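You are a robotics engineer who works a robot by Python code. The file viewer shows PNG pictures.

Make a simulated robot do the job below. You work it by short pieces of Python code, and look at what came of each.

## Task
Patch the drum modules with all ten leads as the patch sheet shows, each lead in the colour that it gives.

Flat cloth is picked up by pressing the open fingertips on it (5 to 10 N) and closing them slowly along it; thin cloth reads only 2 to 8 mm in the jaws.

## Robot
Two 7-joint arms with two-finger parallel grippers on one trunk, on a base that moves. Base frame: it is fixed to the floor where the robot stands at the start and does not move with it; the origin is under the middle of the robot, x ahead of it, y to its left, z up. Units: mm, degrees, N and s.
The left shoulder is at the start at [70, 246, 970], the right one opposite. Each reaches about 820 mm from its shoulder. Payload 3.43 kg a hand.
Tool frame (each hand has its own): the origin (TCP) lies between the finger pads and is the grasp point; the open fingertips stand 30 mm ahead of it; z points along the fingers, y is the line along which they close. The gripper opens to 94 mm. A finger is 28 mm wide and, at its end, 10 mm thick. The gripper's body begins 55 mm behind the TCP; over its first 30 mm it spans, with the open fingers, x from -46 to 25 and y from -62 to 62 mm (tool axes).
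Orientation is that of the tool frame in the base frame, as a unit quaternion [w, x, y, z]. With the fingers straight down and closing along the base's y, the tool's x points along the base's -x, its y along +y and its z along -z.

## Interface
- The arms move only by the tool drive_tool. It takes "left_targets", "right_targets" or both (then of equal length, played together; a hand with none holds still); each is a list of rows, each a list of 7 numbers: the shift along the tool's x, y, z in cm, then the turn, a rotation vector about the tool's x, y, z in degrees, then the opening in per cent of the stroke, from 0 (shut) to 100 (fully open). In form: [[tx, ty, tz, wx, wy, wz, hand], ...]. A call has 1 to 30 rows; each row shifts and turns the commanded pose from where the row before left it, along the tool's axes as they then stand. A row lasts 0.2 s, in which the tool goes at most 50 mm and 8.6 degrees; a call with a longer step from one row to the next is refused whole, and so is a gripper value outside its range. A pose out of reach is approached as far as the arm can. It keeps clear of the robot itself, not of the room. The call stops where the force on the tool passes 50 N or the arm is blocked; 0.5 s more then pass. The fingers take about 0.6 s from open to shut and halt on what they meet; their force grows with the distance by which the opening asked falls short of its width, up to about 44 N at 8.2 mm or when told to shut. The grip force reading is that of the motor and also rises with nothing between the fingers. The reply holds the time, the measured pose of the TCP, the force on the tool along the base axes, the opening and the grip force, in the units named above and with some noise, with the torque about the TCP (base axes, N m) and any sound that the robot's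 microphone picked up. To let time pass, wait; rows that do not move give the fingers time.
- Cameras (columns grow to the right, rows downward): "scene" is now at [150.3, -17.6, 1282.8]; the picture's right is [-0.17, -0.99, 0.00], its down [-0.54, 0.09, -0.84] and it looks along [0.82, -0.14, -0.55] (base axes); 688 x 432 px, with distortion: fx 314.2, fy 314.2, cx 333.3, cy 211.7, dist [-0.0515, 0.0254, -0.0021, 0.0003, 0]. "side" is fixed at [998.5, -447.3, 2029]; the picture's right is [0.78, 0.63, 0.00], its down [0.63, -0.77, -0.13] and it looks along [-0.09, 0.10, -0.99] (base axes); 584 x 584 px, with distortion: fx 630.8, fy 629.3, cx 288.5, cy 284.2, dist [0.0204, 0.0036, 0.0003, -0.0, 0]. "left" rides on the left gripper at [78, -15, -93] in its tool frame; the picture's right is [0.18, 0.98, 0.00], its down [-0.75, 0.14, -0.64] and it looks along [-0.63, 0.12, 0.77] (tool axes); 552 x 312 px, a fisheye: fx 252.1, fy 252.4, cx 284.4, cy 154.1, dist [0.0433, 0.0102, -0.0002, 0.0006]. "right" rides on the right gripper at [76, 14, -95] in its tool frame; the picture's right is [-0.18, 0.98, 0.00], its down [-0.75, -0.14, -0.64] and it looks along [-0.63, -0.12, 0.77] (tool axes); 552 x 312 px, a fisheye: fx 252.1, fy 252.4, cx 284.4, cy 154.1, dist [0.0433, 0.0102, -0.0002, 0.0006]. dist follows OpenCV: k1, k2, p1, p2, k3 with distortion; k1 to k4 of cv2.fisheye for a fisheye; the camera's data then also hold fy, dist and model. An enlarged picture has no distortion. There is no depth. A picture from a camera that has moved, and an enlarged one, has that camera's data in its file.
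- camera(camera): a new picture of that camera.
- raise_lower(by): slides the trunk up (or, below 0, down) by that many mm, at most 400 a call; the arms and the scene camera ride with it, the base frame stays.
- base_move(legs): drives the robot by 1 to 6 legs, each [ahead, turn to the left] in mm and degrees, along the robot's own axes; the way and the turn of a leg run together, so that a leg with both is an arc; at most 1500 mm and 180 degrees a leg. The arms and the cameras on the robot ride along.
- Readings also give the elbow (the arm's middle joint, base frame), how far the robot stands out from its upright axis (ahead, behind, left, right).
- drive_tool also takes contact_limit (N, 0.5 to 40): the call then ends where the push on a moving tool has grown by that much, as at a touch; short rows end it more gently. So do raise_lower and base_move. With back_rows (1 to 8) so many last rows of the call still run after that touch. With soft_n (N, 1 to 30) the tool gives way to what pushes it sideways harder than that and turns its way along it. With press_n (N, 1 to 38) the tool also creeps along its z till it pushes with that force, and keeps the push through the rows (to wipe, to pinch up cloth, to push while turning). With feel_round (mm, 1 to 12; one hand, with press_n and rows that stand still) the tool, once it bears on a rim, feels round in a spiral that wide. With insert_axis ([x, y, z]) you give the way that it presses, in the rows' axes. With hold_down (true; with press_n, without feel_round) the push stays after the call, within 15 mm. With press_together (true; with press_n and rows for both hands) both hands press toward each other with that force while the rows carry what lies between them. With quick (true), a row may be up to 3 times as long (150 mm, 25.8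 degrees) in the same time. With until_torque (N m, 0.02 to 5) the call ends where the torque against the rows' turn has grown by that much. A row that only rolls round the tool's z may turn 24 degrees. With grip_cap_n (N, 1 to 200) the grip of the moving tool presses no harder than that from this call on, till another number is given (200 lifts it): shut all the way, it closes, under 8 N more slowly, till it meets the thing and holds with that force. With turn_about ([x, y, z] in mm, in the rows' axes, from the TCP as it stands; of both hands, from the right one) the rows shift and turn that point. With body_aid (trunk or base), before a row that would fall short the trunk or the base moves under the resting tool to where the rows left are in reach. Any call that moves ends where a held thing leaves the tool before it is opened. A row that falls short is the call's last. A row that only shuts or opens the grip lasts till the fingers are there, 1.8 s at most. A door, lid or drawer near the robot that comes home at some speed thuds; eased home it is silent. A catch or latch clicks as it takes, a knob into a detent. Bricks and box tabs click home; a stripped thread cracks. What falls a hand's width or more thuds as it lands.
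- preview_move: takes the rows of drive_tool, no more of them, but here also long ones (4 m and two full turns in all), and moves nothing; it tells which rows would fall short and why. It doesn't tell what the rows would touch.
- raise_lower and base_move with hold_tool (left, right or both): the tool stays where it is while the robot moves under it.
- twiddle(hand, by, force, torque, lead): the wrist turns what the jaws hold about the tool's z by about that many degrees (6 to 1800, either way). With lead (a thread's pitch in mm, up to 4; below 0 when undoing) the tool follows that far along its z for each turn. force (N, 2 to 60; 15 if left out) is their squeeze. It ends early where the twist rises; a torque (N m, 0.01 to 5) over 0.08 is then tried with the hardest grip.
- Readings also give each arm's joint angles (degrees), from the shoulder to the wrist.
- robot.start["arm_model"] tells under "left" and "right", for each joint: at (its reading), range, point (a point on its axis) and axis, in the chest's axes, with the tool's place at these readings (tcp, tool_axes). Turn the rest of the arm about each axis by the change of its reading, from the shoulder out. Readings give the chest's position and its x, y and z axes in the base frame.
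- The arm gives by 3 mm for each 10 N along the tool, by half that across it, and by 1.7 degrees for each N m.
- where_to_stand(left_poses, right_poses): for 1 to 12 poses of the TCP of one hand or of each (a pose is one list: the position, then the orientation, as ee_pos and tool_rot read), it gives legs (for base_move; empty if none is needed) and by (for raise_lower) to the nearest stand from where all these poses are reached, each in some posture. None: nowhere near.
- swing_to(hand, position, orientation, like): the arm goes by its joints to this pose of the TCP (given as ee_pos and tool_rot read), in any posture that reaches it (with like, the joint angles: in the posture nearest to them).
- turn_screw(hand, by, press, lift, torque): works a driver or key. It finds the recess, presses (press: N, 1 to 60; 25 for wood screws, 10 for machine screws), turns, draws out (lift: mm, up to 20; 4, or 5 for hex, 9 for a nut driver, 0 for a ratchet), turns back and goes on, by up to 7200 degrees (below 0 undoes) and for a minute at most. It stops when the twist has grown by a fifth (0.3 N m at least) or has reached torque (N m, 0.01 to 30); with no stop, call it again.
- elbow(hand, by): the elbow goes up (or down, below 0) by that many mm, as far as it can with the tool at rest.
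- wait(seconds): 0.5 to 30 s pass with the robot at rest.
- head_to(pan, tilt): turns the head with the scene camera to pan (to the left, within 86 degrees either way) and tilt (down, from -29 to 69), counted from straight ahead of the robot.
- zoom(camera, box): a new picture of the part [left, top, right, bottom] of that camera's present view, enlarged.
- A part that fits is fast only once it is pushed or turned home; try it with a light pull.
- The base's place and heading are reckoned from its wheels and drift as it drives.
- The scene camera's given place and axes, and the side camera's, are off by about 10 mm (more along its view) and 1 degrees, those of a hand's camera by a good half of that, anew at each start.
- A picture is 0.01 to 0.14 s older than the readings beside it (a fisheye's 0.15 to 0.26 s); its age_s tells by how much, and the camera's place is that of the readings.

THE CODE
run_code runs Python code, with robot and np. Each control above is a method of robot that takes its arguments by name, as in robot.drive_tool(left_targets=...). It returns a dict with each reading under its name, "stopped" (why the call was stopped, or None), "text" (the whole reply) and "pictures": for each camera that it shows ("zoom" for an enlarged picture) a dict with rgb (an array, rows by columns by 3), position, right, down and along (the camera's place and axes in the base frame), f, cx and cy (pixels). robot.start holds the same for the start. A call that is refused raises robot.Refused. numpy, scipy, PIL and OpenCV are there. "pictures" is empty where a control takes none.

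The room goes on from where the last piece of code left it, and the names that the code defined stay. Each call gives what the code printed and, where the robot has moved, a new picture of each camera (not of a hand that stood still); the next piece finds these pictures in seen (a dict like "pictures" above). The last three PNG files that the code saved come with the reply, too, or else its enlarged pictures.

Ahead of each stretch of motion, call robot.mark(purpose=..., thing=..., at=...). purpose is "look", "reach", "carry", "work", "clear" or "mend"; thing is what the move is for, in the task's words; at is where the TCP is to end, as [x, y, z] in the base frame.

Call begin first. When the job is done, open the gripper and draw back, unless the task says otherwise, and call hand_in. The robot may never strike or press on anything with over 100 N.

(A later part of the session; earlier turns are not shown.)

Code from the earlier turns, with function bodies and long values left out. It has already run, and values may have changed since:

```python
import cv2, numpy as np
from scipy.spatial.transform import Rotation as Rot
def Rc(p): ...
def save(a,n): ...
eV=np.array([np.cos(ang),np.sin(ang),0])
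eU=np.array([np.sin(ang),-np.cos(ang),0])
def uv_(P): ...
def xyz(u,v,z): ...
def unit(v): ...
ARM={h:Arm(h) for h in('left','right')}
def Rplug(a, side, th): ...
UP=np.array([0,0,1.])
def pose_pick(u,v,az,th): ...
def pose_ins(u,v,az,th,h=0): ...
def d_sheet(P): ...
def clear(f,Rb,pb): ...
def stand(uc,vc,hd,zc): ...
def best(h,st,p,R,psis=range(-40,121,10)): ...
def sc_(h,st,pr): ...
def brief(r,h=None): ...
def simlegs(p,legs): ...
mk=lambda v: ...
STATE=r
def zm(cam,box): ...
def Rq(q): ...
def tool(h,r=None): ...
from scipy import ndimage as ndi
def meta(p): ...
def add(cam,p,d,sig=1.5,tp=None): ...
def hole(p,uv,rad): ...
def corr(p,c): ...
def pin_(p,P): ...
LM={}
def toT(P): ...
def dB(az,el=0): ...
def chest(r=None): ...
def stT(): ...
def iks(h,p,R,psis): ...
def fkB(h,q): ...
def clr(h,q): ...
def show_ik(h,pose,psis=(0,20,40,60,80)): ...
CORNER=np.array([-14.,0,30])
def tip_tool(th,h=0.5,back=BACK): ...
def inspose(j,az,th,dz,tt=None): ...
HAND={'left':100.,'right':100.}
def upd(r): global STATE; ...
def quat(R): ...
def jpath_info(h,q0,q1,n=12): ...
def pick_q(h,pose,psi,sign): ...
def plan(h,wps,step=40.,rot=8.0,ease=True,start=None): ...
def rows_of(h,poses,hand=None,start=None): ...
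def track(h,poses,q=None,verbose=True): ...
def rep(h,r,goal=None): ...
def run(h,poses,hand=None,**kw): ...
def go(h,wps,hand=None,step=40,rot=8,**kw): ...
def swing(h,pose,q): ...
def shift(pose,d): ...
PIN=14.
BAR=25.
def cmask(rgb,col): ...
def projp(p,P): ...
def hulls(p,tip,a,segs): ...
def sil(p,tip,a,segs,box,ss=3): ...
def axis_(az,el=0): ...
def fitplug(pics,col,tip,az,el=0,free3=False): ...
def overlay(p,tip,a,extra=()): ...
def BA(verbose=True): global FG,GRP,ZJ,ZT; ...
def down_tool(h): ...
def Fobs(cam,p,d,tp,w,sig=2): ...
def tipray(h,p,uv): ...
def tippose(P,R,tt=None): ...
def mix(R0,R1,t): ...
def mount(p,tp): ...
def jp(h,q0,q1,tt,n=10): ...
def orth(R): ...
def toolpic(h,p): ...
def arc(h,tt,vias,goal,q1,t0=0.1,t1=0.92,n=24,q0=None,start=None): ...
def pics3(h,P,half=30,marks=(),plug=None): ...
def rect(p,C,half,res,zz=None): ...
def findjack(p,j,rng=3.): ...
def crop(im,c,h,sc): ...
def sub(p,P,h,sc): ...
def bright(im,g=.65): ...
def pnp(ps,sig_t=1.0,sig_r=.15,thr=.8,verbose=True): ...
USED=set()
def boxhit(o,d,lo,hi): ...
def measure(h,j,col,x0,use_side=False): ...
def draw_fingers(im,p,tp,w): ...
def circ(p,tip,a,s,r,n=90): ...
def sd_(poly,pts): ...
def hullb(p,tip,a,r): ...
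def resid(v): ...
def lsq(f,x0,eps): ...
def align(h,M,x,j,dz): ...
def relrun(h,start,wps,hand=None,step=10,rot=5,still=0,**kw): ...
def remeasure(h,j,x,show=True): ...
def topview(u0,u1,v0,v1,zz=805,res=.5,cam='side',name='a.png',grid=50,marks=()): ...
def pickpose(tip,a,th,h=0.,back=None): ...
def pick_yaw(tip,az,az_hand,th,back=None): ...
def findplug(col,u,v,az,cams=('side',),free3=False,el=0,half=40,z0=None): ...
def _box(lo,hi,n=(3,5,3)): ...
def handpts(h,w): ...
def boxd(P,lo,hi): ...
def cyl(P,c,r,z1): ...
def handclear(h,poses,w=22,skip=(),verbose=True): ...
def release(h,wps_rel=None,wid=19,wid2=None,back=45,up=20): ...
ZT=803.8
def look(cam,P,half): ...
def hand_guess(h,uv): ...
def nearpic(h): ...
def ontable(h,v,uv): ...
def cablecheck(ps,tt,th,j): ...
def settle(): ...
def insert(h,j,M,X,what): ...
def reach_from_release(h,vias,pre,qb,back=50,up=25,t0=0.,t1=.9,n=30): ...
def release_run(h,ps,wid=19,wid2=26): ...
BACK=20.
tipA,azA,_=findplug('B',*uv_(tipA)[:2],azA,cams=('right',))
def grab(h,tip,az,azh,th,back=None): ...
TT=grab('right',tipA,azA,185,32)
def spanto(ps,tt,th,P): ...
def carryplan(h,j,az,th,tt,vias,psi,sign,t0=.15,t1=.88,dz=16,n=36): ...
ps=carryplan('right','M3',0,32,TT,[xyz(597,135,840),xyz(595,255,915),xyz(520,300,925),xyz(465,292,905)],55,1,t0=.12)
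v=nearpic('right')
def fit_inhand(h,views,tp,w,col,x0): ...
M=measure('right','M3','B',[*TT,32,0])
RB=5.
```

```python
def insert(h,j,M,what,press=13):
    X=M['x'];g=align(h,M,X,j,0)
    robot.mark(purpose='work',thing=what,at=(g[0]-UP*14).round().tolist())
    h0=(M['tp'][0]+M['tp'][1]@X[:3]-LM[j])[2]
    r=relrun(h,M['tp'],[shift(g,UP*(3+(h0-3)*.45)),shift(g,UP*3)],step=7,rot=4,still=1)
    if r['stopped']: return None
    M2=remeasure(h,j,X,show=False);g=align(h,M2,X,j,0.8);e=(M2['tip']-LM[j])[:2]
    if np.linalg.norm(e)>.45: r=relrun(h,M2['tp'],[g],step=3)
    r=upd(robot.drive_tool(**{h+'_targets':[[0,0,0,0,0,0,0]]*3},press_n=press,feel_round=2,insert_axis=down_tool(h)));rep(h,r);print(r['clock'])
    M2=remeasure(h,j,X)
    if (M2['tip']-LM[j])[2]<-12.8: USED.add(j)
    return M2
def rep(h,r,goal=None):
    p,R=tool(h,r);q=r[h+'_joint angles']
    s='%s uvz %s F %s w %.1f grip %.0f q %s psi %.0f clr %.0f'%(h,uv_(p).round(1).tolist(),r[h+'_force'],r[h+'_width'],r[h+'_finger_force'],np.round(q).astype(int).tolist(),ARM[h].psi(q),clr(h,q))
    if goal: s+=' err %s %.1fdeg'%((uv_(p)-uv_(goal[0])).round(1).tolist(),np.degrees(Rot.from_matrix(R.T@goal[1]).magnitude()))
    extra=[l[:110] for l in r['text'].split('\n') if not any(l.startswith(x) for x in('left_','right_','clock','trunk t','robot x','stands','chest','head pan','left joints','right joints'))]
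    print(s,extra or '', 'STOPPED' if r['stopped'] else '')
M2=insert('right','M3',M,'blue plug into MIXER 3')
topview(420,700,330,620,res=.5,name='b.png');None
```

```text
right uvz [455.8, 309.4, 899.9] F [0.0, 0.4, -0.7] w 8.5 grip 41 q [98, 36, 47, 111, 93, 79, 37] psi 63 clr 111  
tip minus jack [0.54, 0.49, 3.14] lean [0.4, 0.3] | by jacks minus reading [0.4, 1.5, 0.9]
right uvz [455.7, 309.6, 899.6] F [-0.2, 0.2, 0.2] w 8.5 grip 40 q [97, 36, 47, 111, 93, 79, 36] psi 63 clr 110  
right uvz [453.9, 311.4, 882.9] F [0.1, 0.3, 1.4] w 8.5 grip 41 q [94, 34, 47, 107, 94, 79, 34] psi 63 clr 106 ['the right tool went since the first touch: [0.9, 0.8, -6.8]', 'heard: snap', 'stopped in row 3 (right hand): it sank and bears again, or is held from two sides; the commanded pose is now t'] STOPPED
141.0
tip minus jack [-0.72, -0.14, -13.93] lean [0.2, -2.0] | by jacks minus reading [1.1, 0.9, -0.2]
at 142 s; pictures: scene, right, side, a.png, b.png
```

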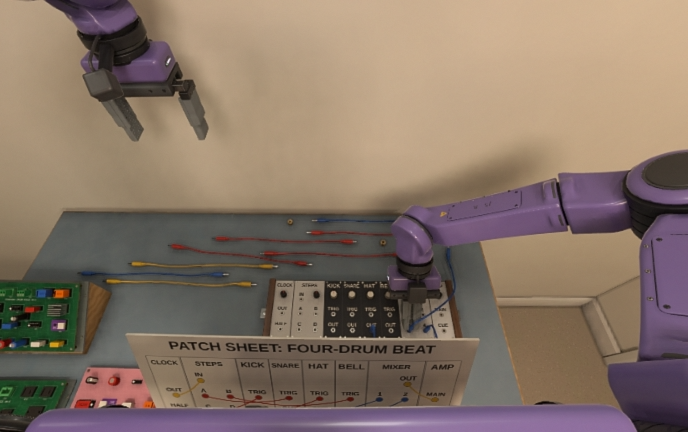

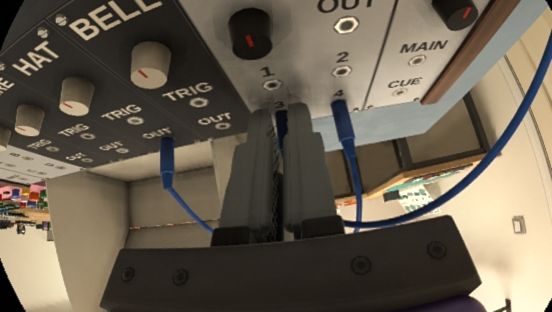

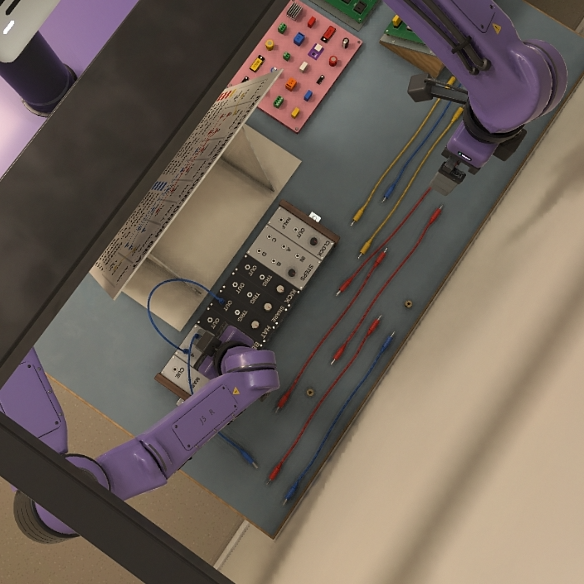

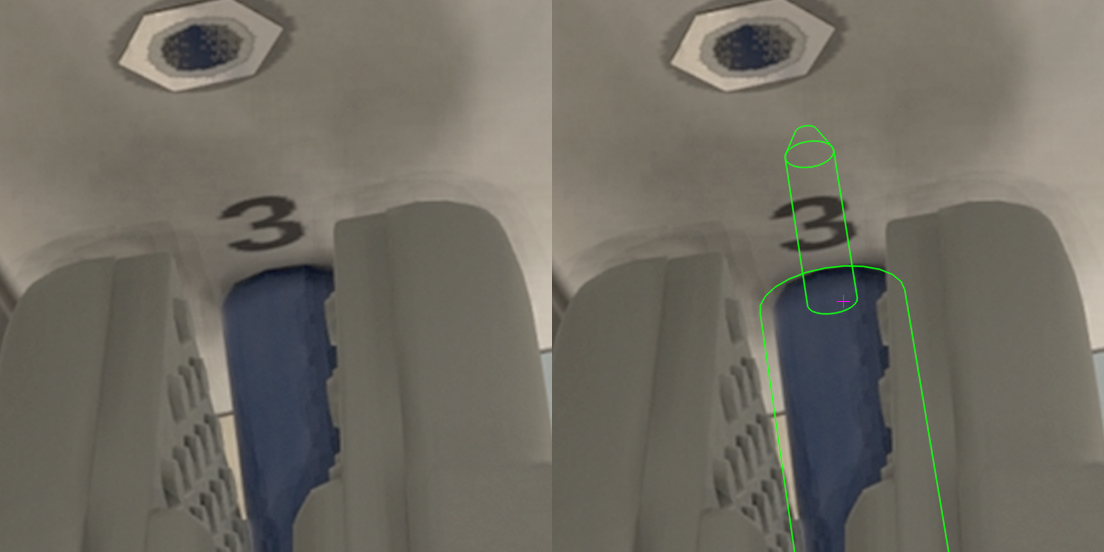

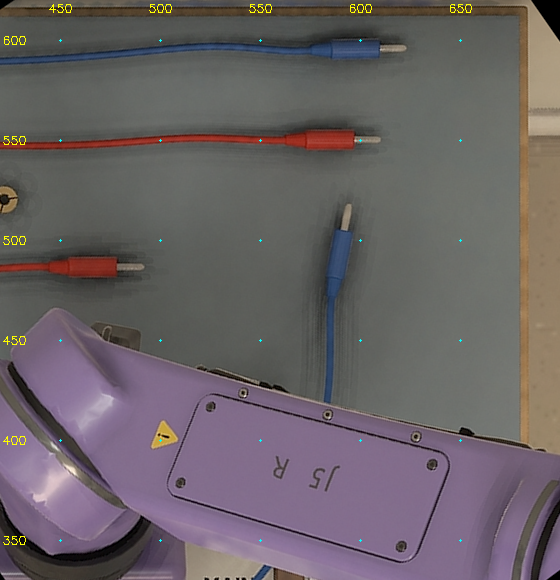

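```python
pk=pickpose(xyz(625,515,ZT),dB(0),31);pre=shift(pk,UP*85);qb=pick_q('right',pre,45,1)
ps=reach_from_release('right',[xyz(520,380,1020),xyz(610,440,980)],pre,qb,back=50,up=45,t1=1.0);q_=track('right',ps,verbose=False);print(q_.round(),qb.round());res=handclear('right',ps[3:],24)
robot.mark(purpose='reach',thing='free plug of the second blue lead',at=pk[0].round().tolist())
r=release_run('right',ps,wid2=28);settle()
topview(420,700,250,620,res=.6,name='b.png');None
```

```text
rows 4 worst clearance 108 max joint step 4
rows 17 worst clearance 69 max joint step 16
[115.  62.   8. 125. -43.  65. 119.] [115.  61.   8. 125. -43.  66. 119.]
hand clearance (mm, part, thing, row): []
right uvz [624.7, 463.7, 913.4] F [-0.4, 0.7, 0.1] w 26.3 grip 0 q [116, 60, 7, 125, -43, 66, 120] psi 44 clr 118 err [-0.3, 1.2, 0.4] 0.1deg
at 147 s; pictures: scene, right, side, b.png
```

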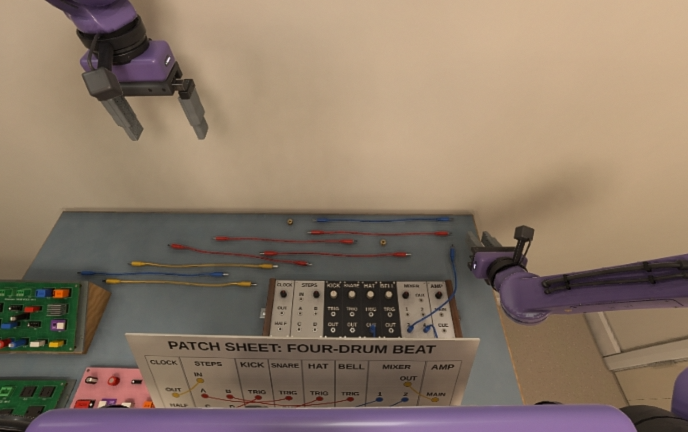

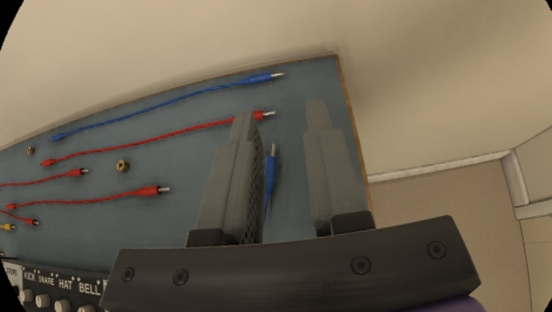

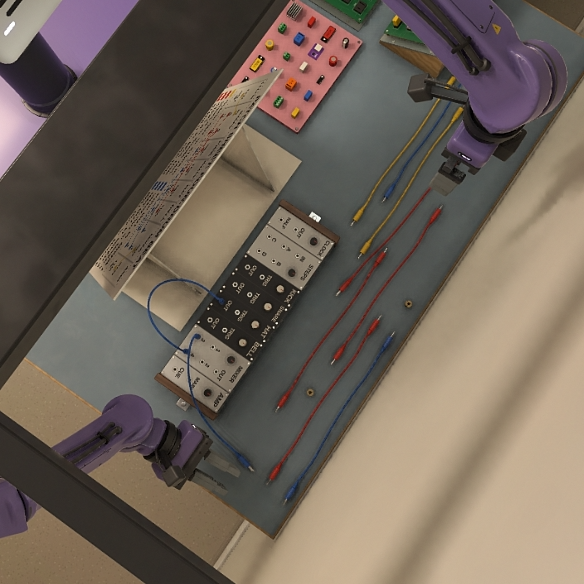

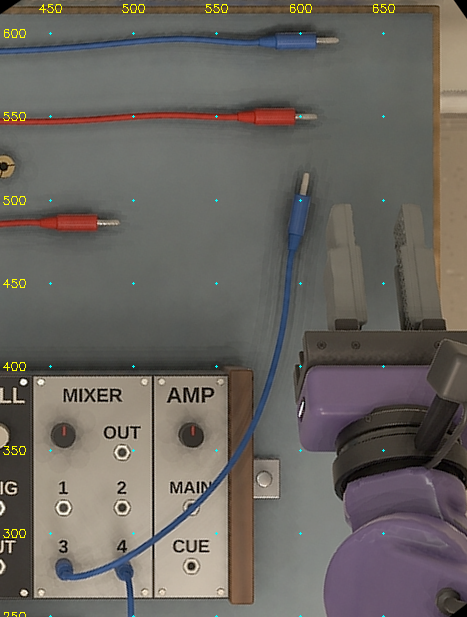

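```python
tipB,azB,_=findplug('B',604,517,10)
for i in range(4):
    t0=STATE['clock'];r=upd(robot.wait(seconds=2));t2,azB,_=findplug('B',*uv_(tipB)[:2],azB);d=np.linalg.norm(t2-tipB);tipB=t2
    if d<.5: break
print(STATE['clock'])
for dz in(0,-10,-20,-28):
    for th in(31,35,38): print(dz,th,handclear('right',[pick_yaw(tipB,azB,azB+dz,th)],24,verbose=False))
```

```text
plug B tip [610.2, 516.1, 803.8] az 11.1 el 0.0 misfit 0.057
plug B tip [614.5, 515.4, 803.8] az 11.1 el 0.0 misfit 0.063
plug B tip [618.5, 514.8, 803.8] az 11.3 el 0.0 misfit 0.090
plug B tip [619.7, 514.5, 803.8] az 8.0 el 0.0 misfit 0.264
plug B tip [623.4, 513.9, 803.8] az 10.5 el 0.0 misfit 0.445
160.3
0 31 [(0, 'body', 'case', 0), (6, 'wrist', 'case', 0), (8, 'body', 'knob', 0), (16, 'body', 'table', 0), (16, 'fing', 'case', 0), (19, 'wrist', 'knob', 0)]
0 35 [(1, 'body', 'case', 0), (12, 'wrist', 'case', 0), (13, 'body', 'knob', 0), (19, 'fing', 'case', 0), (23, 'body', 'table', 0), (25, 'wrist', 'knob', 0)]
0 38 [(6, 'body', 'case', 0), (17, 'wrist', 'case', 0), (18, 'body', 'knob', 0), (22, 'fing', 'case', 0), (27, 'body', 'table', 0), (28, 'wrist', 'knob', 0)]
-10 31 [(0, 'body', 'case', 0), (16, 'body', 'table', 0), (18, 'wrist', 'case', 0), (19, 'body', 'knob', 0), (23, 'fing', 'case', 0)]
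-10 35 [(1, 'body', 'case', 0), (20, 'body', 'knob', 0), (22, 'wrist', 'case', 0), (23, 'body', 'table', 0), (24, 'fing', 'case', 0)]
-10 38 [(5, 'body', 'case', 0), (22, 'body', 'knob', 0), (26, 'fing', 'case', 0), (27, 'body', 'table', 0), (27, 'wrist', 'case', 0)]
-20 31 [(4, 'body', 'case', 0), (16, 'body', 'table', 0)]
-20 35 [(3, 'body', 'case', 0), (23, 'body', 'table', 0)]
-20 38 [(3, 'body', 'case', 0), (27, 'body', 'table', 0)]
-28 31 [(15, 'body', 'case', 0), (16, 'body', 'table', 0)]
-28 35 [(15, 'body', 'case', 0), (23, 'body', 'table', 0)]
-28 38 [(15, 'body', 'case', 0), (27, 'body', 'table', 0)]
at 161 s; pictures: scene, side, a.png
```

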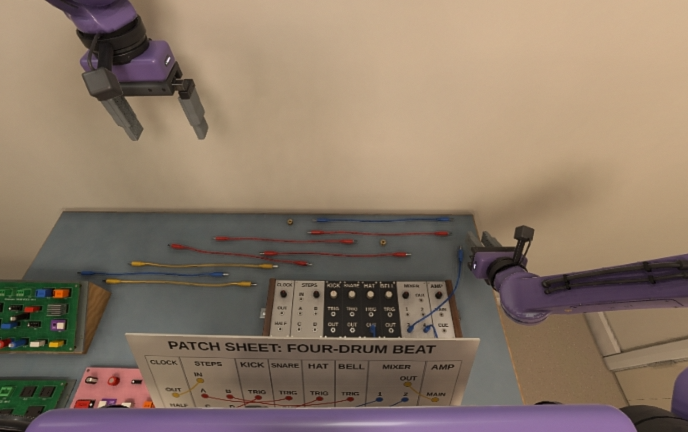

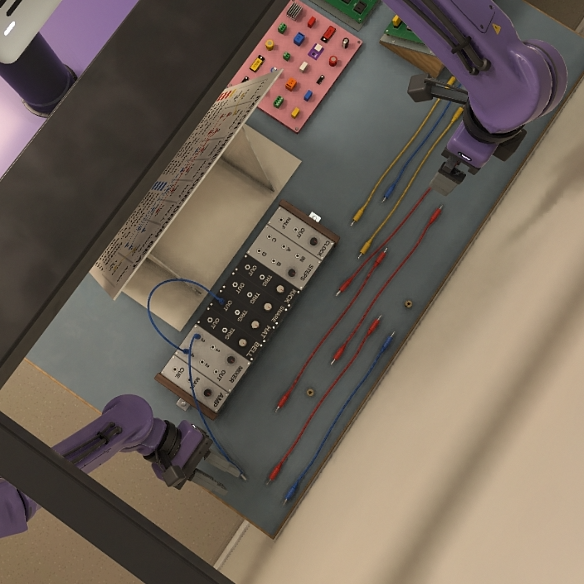

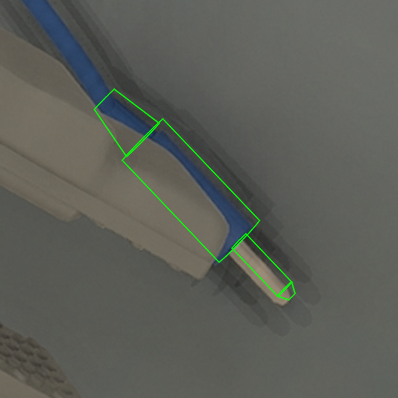

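```python
def follow(h,col,tip,az,n=5,until=None,dt=2):
    vel=np.zeros(3);t0=None
    for i in range(n):
        r=upd(robot.wait(seconds=dt if i else .5));t2,az,_=findplug(col,*uv_(tip+vel*(r['clock']-(t0 or r['clock'])))[:2],az,cams=(h,))
        if t0: vel=(t2-tip)/(r['clock']-t0);print('  speed %.2f'%np.linalg.norm(vel))
        tip=t2
        if t0 and(np.linalg.norm(vel)<.15 or(until and until(tip))): break
        t0=r['clock']
    return tip,az,vel
tipB,azB,vel=follow('right','B',xyz(626,513,ZT),11,6,until=lambda t:uv_(t)[0]>645)
for dz in(0,-10,-15,-20):
    for th in(31,35): print(dz,th,handclear('right',[pick_yaw(tipB,azB,azB+dz,th)],24,verbose=False))
```

```text
plug B tip [627.8, 513.1, 803.8] az 10.4 el 0.0 misfit 0.058
plug B tip [630.3, 512.6, 803.8] az 11.1 el 0.0 misfit 0.055
  speed 1.01
plug B tip [630.6, 512.6, 803.8] az 9.4 el 0.0 misfit 0.070
  speed 0.11
0 31 [(0, 'body', 'case', 0), (8, 'wrist', 'case', 0), (13, 'body', 'knob', 0), (16, 'body', 'table', 0), (22, 'fing', 'case', 0), (28, 'wrist', 'knob', 0)]
0 35 [(1, 'body', 'case', 0), (16, 'body', 'knob', 0), (16, 'wrist', 'case', 0), (23, 'body', 'table', 0), (24, 'fing', 'case', 0)]
-10 31 [(0, 'body', 'case', 0), (16, 'body', 'table', 0), (25, 'wrist', 'case', 0), (29, 'body', 'knob', 0)]
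-10 35 [(0, 'body', 'case', 0), (23, 'body', 'table', 0), (29, 'body', 'knob', 0)]
-15 31 [(6, 'body', 'case', 0), (16, 'body', 'table', 0)]
-15 35 [(6, 'body', 'case', 0), (23, 'body', 'table', 0)]
-20 31 [(13, 'body', 'case', 0), (16, 'body', 'table', 0)]
-20 35 [(13, 'body', 'case', 0), (23, 'body', 'table', 0)]
at 170 s; pictures: scene, side, a.png
```

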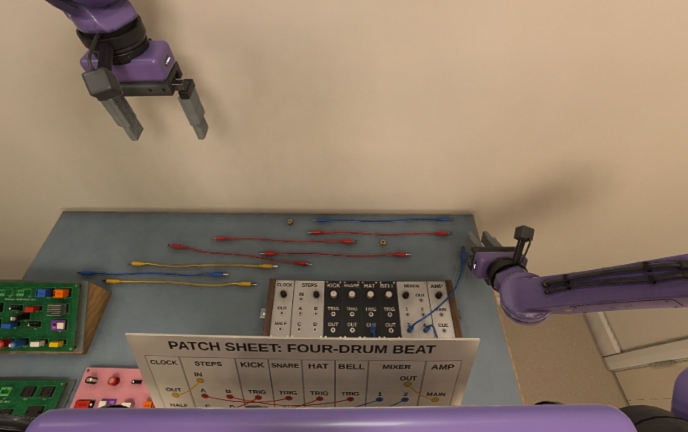

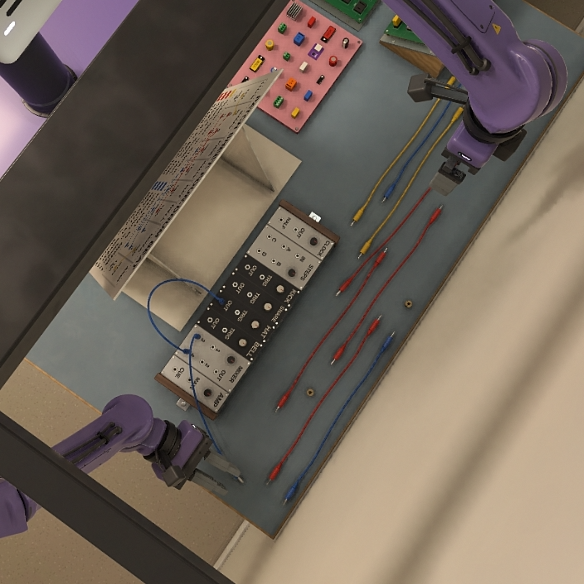

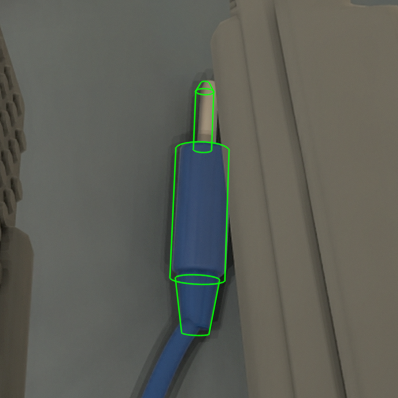

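```python
azB=10.5;pk=pick_yaw(tipB,azB,-8,31,back=18.5);handclear('right',[pk],28)
st=toolpic('right',nearpic('right'))
r=relrun('right',st,[shift(pk,UP*45),shift(pk,UP*12)],hand=30,step=25,rot=6);settle()
tipB,azB,_=findplug('B',*uv_(tipB)[:2],azB,cams=('right',))
```

```text
hand clearance (mm, part, thing, row): [(9, 'body', 'case', 0), (16, 'body', 'table', 0)]
right uvz [626.5, 461.0, 839.4] F [0.1, -1.0, -0.4] w 28.5 grip 0 q [96, 56, 16, 111, -57, 64, 131] psi 35 clr 50  
plug B tip [633.4, 513.1, 803.8] az 11.2 el 0.0 misfit 0.075
at 173 s; pictures: scene, right, side, a.png
```

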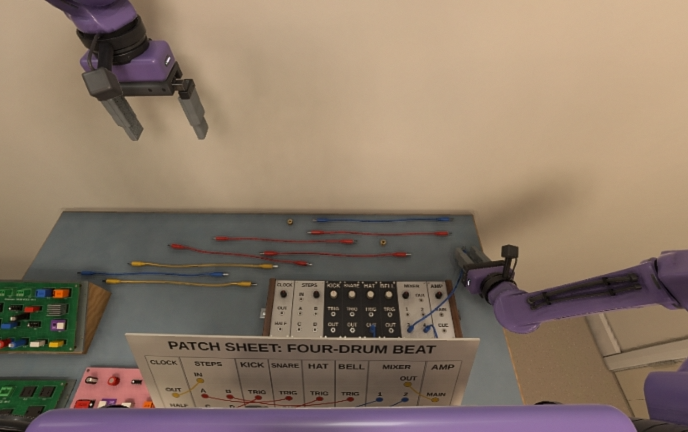

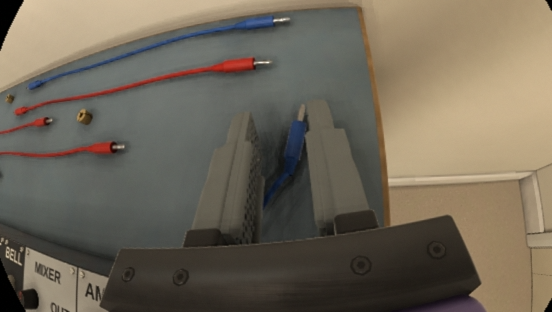

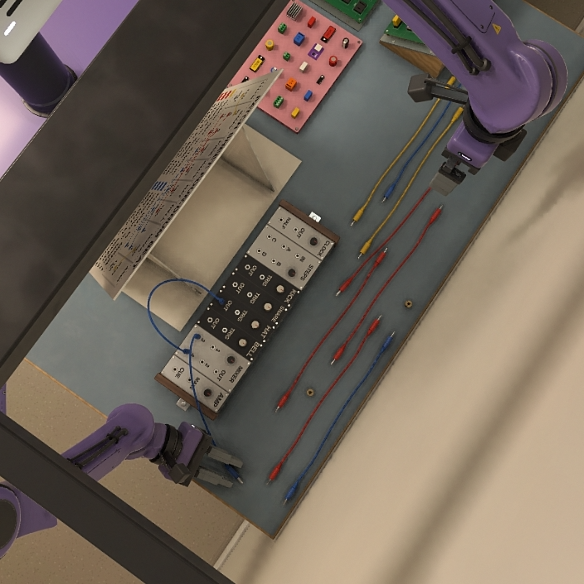

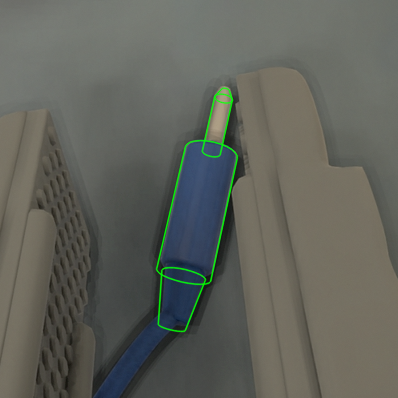

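```python
TT=grab('right',tipB,azB,-7,31,back=18)
```

```text
hand clearance (mm, part, thing, row): [(10, 'body', 'case', 0), (16, 'body', 'table', 0)]
right uvz [629.5, 461.2, 828.5] F [0.3, -0.2, 1.0] w 28.5 grip 0 q [93, 54, 17, 109, -57, 64, 132] psi 34 clr 40  
right uvz [629.0, 462.9, 827.4] F [-0.2, 0.7, 0.0] w 8.3 grip 40 q [93, 54, 17, 109, -57, 64, 132] psi 33 clr 39  
corner [627.5 481.3 799.9]
at 176 s; pictures: scene, right, side, a.png
```

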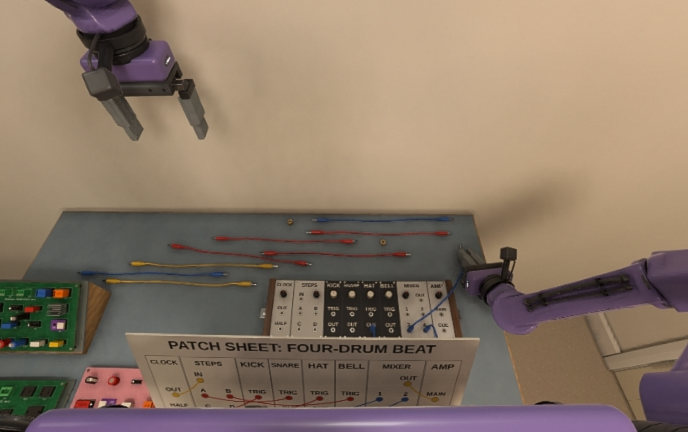

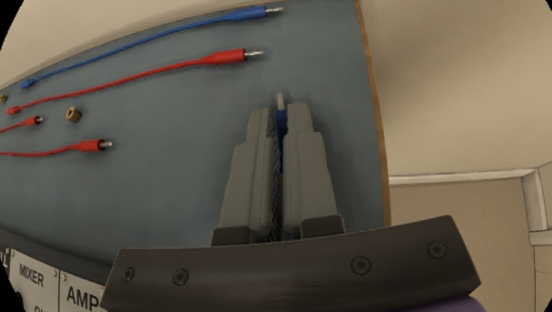

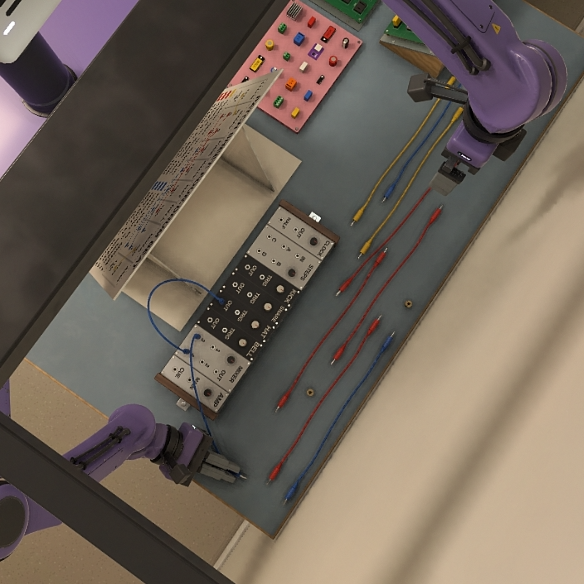

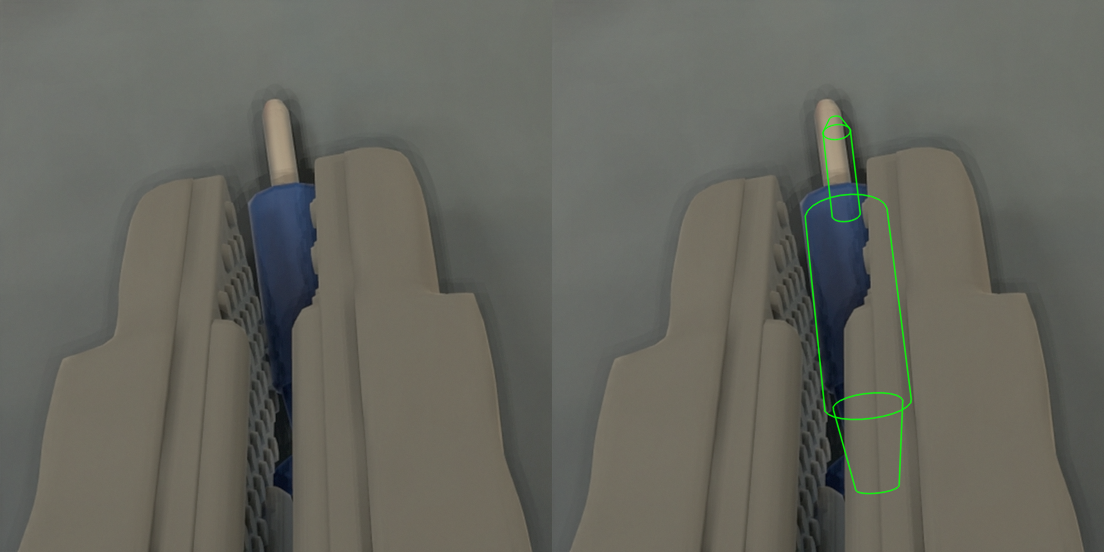

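```python
TT=np.array([7.5,-1,57.])
ps=carryplan('right','SO',0,33,TT,[xyz(622,495,845),xyz(560,420,940),xyz(460,335,985),xyz(360,296,950)],55,1,t0=.12,t1=.75)
spanto(ps,TT,32,LM['M3']+UP*35)
def carry(h,ps,j,col,tt,th,what):
    global RB
    robot.mark(purpose='carry',thing=what,at=(ps[-1][0]-UP*30).round().tolist())
    r=run(h,ps)
    if r['stopped']: return None
    settle();RB=4.8;M=measure(h,j,col,[*tt,th,0]);RB=5.;return M
if min([x[0] for x in handclear('right',ps[1:],9,verbose=False)]+[99])>=12: M=carry('right',ps,'SO','B',TT,33,'second blue lead to SNARE OUT')
```

```text
no ik at [566. 391. 958.]
end q None wanted [102.  13.  47. 102. 115.  69.  41.]
hand clearance (mm, part, thing, row): [(16, 'wrist', 'sheet', 4), (23, 'fing', 'HO', 17)]
cable span [251, 231, 206, 182, 161, 148, 140, 137, 138, 143, 148, 152, 154, 154, 154, 153, 141, 129, 124, 124]
right uvz [568.4, 392.4, 953.4] F [0.0, 0.1, -0.2] w 8.3 grip 41 q [118, 51, 16, 144, -17, 90, 95] psi 56 clr 37 err [231.5, 81.2, 39.8] 80.5deg ['right hand out of reach, approached as far as the arm can: row 5 (row 5: joint 4 at its end (1 is at the shoul'] 
no jacks
no jacks
in hand: tip [8.7, -0.7, 56.7] pitch 35.7 yaw -1.5 score 30.9 free 4.6
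tip minus jack (u,v,z) [241.38, 154.29, 76.48] lean u,v deg [6.4, 56.5] | tool by jacks minus reading [-0.1, 1.8, -0.1]
at 178 s; pictures: scene, right, side, a.png
```

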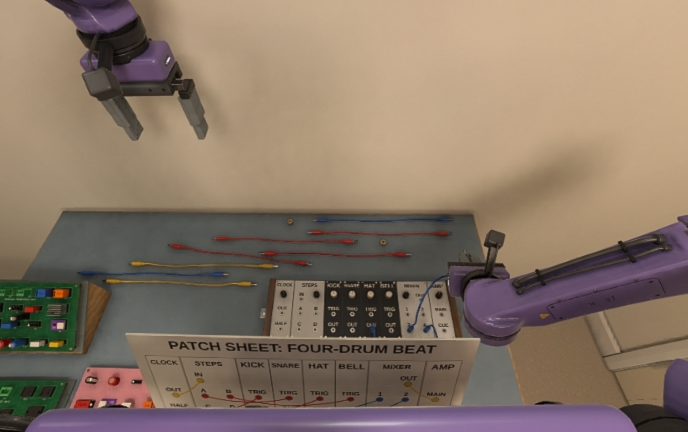

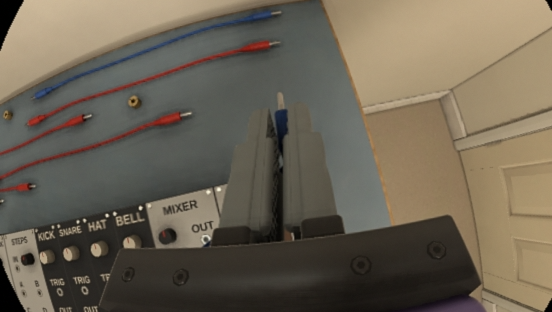

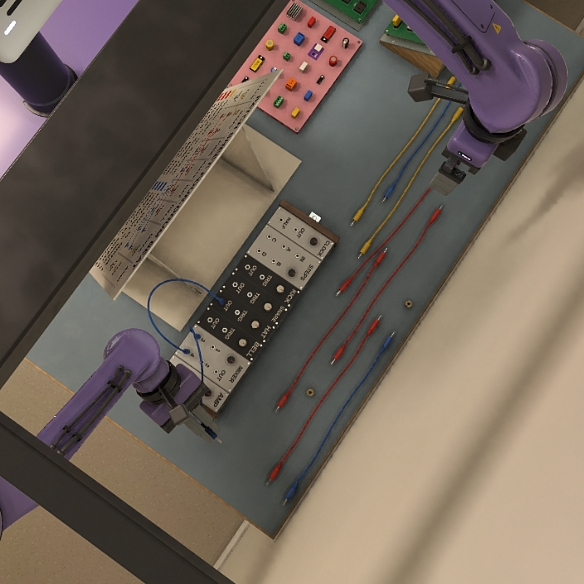

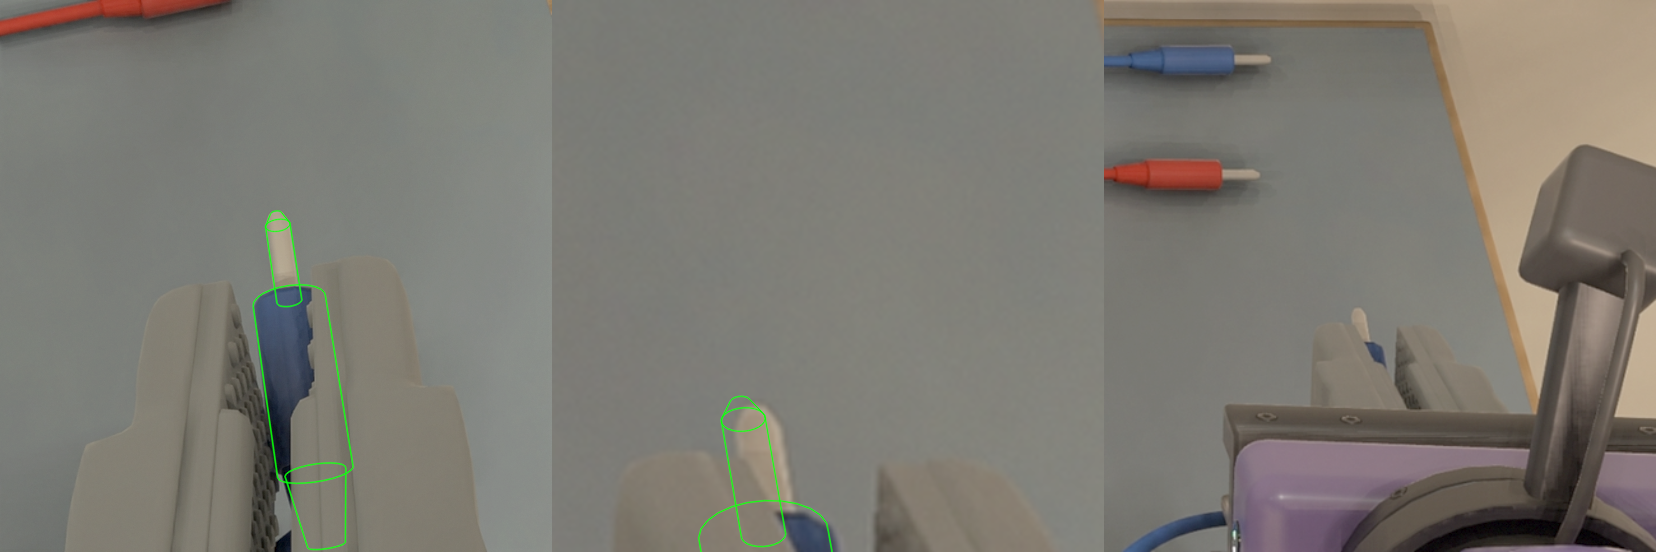

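```python
def okpath(h,ps,w=9,skip=1,minhand=10,minarm=15,verbose=True):
    q=np.array(STATE[h+'_joint angles'],float);psi=ARM[h].psi(q);A_=ARM[h];worst=1e9;marg=1e9;jump=0
    for i,(p,R) in enumerate(ps):
        c=iks(h,p,R,psi+np.arange(-12,12.1,1.5))
        if not c: print('NO IK at row',i,uv_(p).round());return False
        psi,qn=min(c,key=lambda x:np.sum((x[1]-q)**2));jump=max(jump,np.abs(qn-q).max());q=qn;worst=min(worst,clr(h,q));m=np.minimum(q-A_.lim[:,0],A_.lim[:,1]-q)
        if m.min()<marg: marg=m.min();mj=(int(m.argmin())+1,i)
    res=handclear(h,ps[skip:],w,verbose=False);ok=worst>=minarm and marg>2 and jump<26 and(not res or res[0][0]>=minhand)
    if verbose: print('OK' if ok else 'NOT OK','rows',len(ps),'arm clr %.0f'%worst,'limit margin %.0f (joint,row)'%marg,mj,'step %.0f'%jump,'end q',q.round().astype(int).tolist(),'psi %.0f'%psi,'hand',res[:5])
    return ok
def carryplan(h,j,az,th,tt,vias,psi,sign,t0=.15,t1=.88,dz=16,n=36):
    Ri=Rplug(-UP,dB(az),th);hov=tippose(LM[j]+UP*dz,Ri,tt);qb=pick_q(h,hov,psi,sign)
    return plan(h,arc(h,tt,vias,hov,qb,t0=t0,t1=t1,n=n),step=38,rot=8.4)
def carry(h,ps,j,col,tt,th,what,**kw):
    global RB
    if not okpath(h,ps,**kw): return None
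    robot.mark(purpose='carry',thing=what,at=(ps[-1][0]-UP*30).round().tolist())
    r=run(h,ps)
    if r['stopped'] or np.linalg.norm(tool(h)[0]-ps[-1][0])>8: return None
    settle();RB=4.8;M=measure(h,j,col,[*tt,th,0]);RB=5.;return M
TT=np.array([8.2,-.7,56.8])
ps=carryplan('right','SO',0,34,TT,[xyz(540,440,945),xyz(455,355,985),xyz(360,300,950)],55,1,t0=0,t1=.7)
spanto(ps,TT,33,LM['M3']+UP*35)
M=carry('right',ps,'SO','B',TT,34,'second blue lead to SNARE OUT')
```

```text
cable span [158, 154, 154, 152, 150, 151, 153, 156, 158, 157, 156, 153, 141, 129, 124, 124]
NOT OK rows 15 arm clr 28 limit margin 0 (joint,row) (4, 0) step 17 end q [83, 24, 67, 101, 87, 89, 44] psi 80 hand [(23, 'fing', 'HO', 13)]
at 178 s; pictures: none, as the robot has not moved
```

```python
ps=carryplan('right','SO',0,34,TT,[xyz(550,450,940),xyz(465,365,985),xyz(360,302,950)],55,1,t0=0,t1=.65)
track('right',ps)
if okpath('right',ps[1:],skip=0):
    robot.mark(purpose='carry',thing='second blue lead to SNARE OUT',at=(ps[-1][0]-UP*30).round().tolist())
    r=run('right',ps);settle();RB=4.8;M=measure('right','SO','B',[*TT,34,0]);RB=5.
```

```text
([556, 401, 962], 58, [118, 48, 22, 143, -7, 91, 90], 10, 35)
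   ([521, 413, 987], 58, [119, 38, 38, 136, 25, 95, 74], 15, 60)
   ([489, 401, 1013], 59, [118, 33, 49, 129, 48, 101, 59], 10, 96)
   ([463, 380, 1033], 62, [116, 32, 56, 122, 65, 106, 47], 8, 117)
   ([440, 367, 1039], 67, [111, 34, 61, 116, 77, 108, 39], 5, 115)
   ([409, 353, 1030], 73, [103, 35, 66, 110, 87, 105, 35], 5, 112)
   ([359, 326, 999], 77, [94, 31, 69, 108, 92, 97, 41], 5, 103)
   ([337, 312, 932], 79, [86, 25, 67, 103, 89, 89, 44], 4, 89)
   ([337, 311, 913], 79, [84, 24, 66, 101, 88, 88, 44], 2, 85)
rows 16 worst clearance 35 max joint step 17
NOT OK rows 15 arm clr 41 limit margin 4 (joint,row) (4, 0) step 27 end q [84, 24, 66, 101, 88, 88, 44] psi 79 hand [(23, 'fing', 'HO', 14)]
at 178 s; pictures: none, as the robot has not moved
```

```python
robot.mark(purpose='carry',thing='second blue lead to SNARE OUT',at=(ps[-1][0]-UP*30).round().tolist())
r=run('right',ps);settle();RB=4.8;M=measure('right','SO','B',[*TT,34,0]);RB=5.
```

```text
right uvz [337.2, 312.0, 913.7] F [0.4, 1.0, -0.1] w 8.3 grip 41 q [86, 23, 64, 101, 90, 86, 44] psi 77 clr 86 err [0.6, 0.6, 0.3] 0.2deg  
pnp 11 jacks [-0.89, 0.83, -0.72, 0.0, -0.09, -0.12] rms 0.48
pnp 8 jacks [0.27, -0.14, 0.06, -0.0, -0.0, 0.0] rms 0.22
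in hand: tip [10.4, 0.3, 53.9] pitch 37.7 yaw 0.8 score 25.6 free 2.7
tip minus jack (u,v,z) [2.06, 5.02, 17.75] lean u,v deg [0.8, 3.6] | tool by jacks minus reading [0.4, 1.2, 0.2]
at 182 s; pictures: scene, right, side, a.png
```

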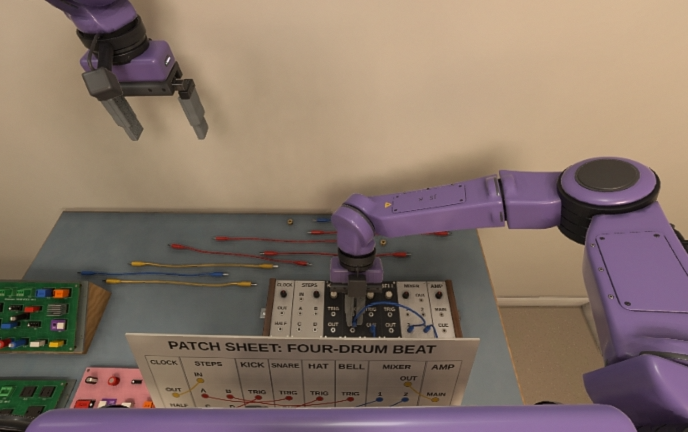

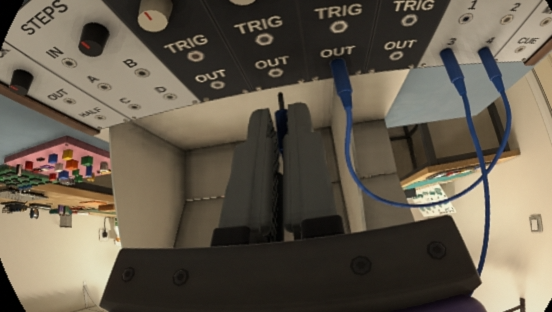

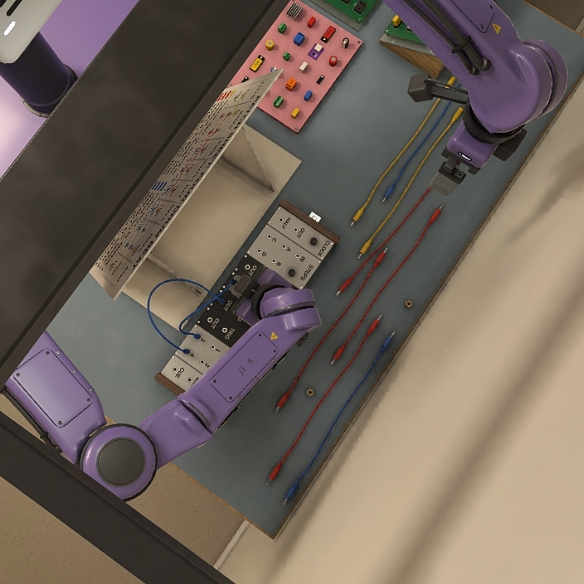

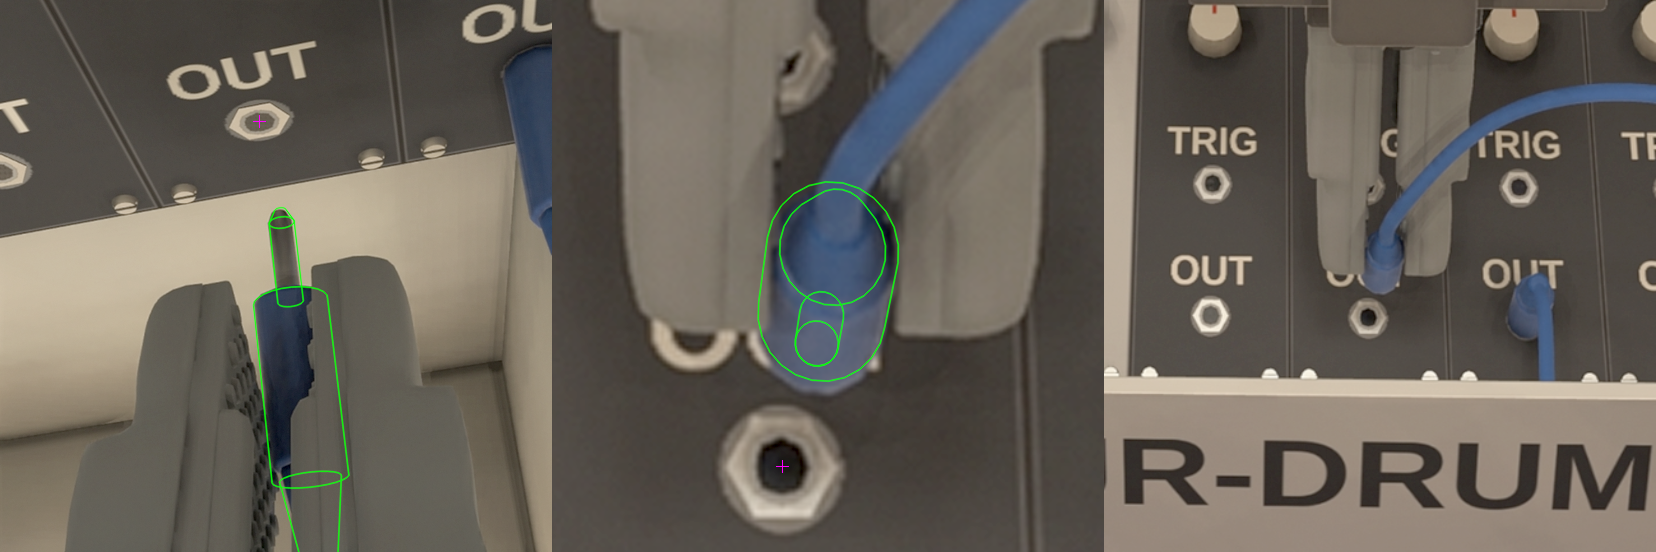

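```python
def along_ray(h,M,d,dp=0):
    o=M['tp'][1].T@(M['hv']['position']-M['tp'][0]);x=M['x'].copy();x[:3]+=unit(x[:3]-o)*d;x[3]+=dp;M=dict(M);M['x']=x;print(x.round(1));return M
M=along_ray('right',M,1.5,-1.5)
M2=insert('right','SO',M,'blue plug into SNARE OUT')
```

```text
[ 9.8  0.2 55.2 36.2  0.8]
right uvz [335.3, 310.3, 899.4] F [-0.4, -0.1, -1.0] w 8.3 grip 41 q [83, 22, 64, 99, 91, 86, 42] psi 77 clr 82  
tip minus jack [0.11, 0.11, 3.14] lean [0.4, 0.3] | by jacks minus reading [1.0, 0.6, 0.0]
right uvz [335.4, 310.9, 880.7] F [-0.8, 0.8, 1.2] w 8.3 grip 41 q [81, 20, 63, 94, 92, 87, 38] psi 77 clr 77 ['the right tool went since the first touch: [1.3, 0.4, -6.9]', 'heard: snap', 'stopped in row 3 (right hand): it sank and bears again, or is held from two sides; the commanded pose is now t'] STOPPED
188.5
tip minus jack [0.28, -0.31, -14.24] lean [0.6, -2.2] | by jacks minus reading [0.7, 1.8, 0.2]
at 188 s; pictures: scene, right, side, a.png
```

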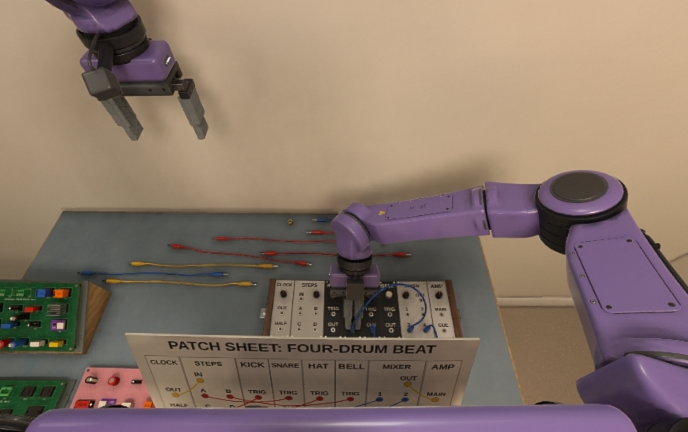

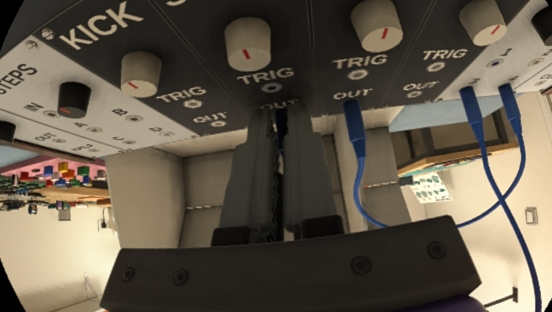

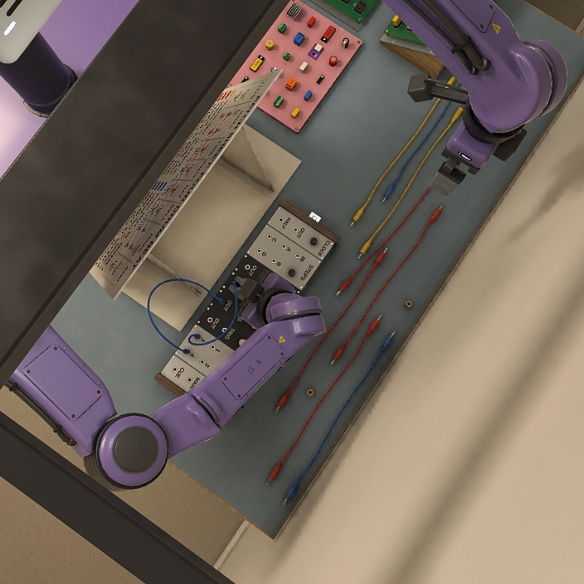

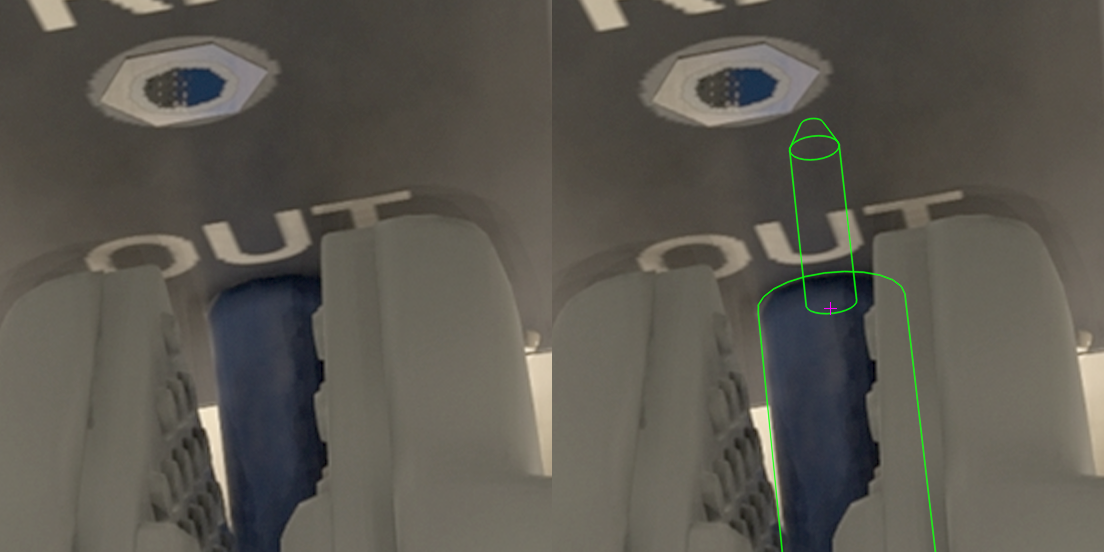

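```python
def trace3d(col,C,half=130,zr=(850,1040),name='b.png',show=True):
    a_=look('side',C,half*1.25);b_=look('scene',C,half*1.5)
    g=np.arange(-half,half,2.);Z=np.arange(zr[0],zr[1],2.);U,V,W=np.meshgrid(g,g,Z,indexing='ij');P=np.c_[C[0]+U.ravel()*eU[0]+V.ravel()*eV[0],C[1]+U.ravel()*eU[1]+V.ravel()*eV[1],W.ravel()]
    ok=np.ones(len(P),bool)
    for p in(a_,b_):
        m=sum(cmask(p['rgb'],c) for c in col)>.6;m=ndi.binary_erosion(m,iterations=1);u=np.round(projp(p,P)).astype(int);ins=(u[:,0]>=0)&(u[:,0]<m.shape[1])&(u[:,1]>=0)&(u[:,1]<m.shape[0]);ok&=ins;ok[ins]&=m[u[ins,1],u[ins,0]]
    Q=uv_(P[ok]);c=uv_(C);im=np.zeros((400,1060,3),np.uint8)
    for q in Q:
        k=(q[2]-zr[0])/(zr[1]-zr[0]);cl=(int(255*k),int(255*(1-abs(2*k-1))),int(255*(1-k)))
        cv2.circle(im,(int((q[0]-c[0]+half)*520/(2*half)),int((zr[1]-q[2])*2)),1,cl,-1);cv2.circle(im,(540+int((q[1]-c[1]+half)*520/(2*half)),int((zr[1]-q[2])*2)),1,cl,-1)
    for k in(0,1):
        for t in range(int(c[k]-half)//50*50+50,int(c[k]+half),50): cv2.putText(im,'uv'[k]+str(t),(540*k+int((t-c[k]+half)*520/(2*half))-15,395),0,.4,(255,255,255),1)
    for z_ in range(zr[0],zr[1],50): cv2.putText(im,str(z_),(505,int((zr[1]-z_)*2)),0,.4,(255,255,255),1)
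    save(im,name);save(np.hstack([a_['rgb'],cv2.resize(b_['rgb'],(928,584))]),'a.png');return Q
Q=trace3d('B',xyz(410,290,940))
```

```text
at 188 s; pictures: b.png, a.png
```

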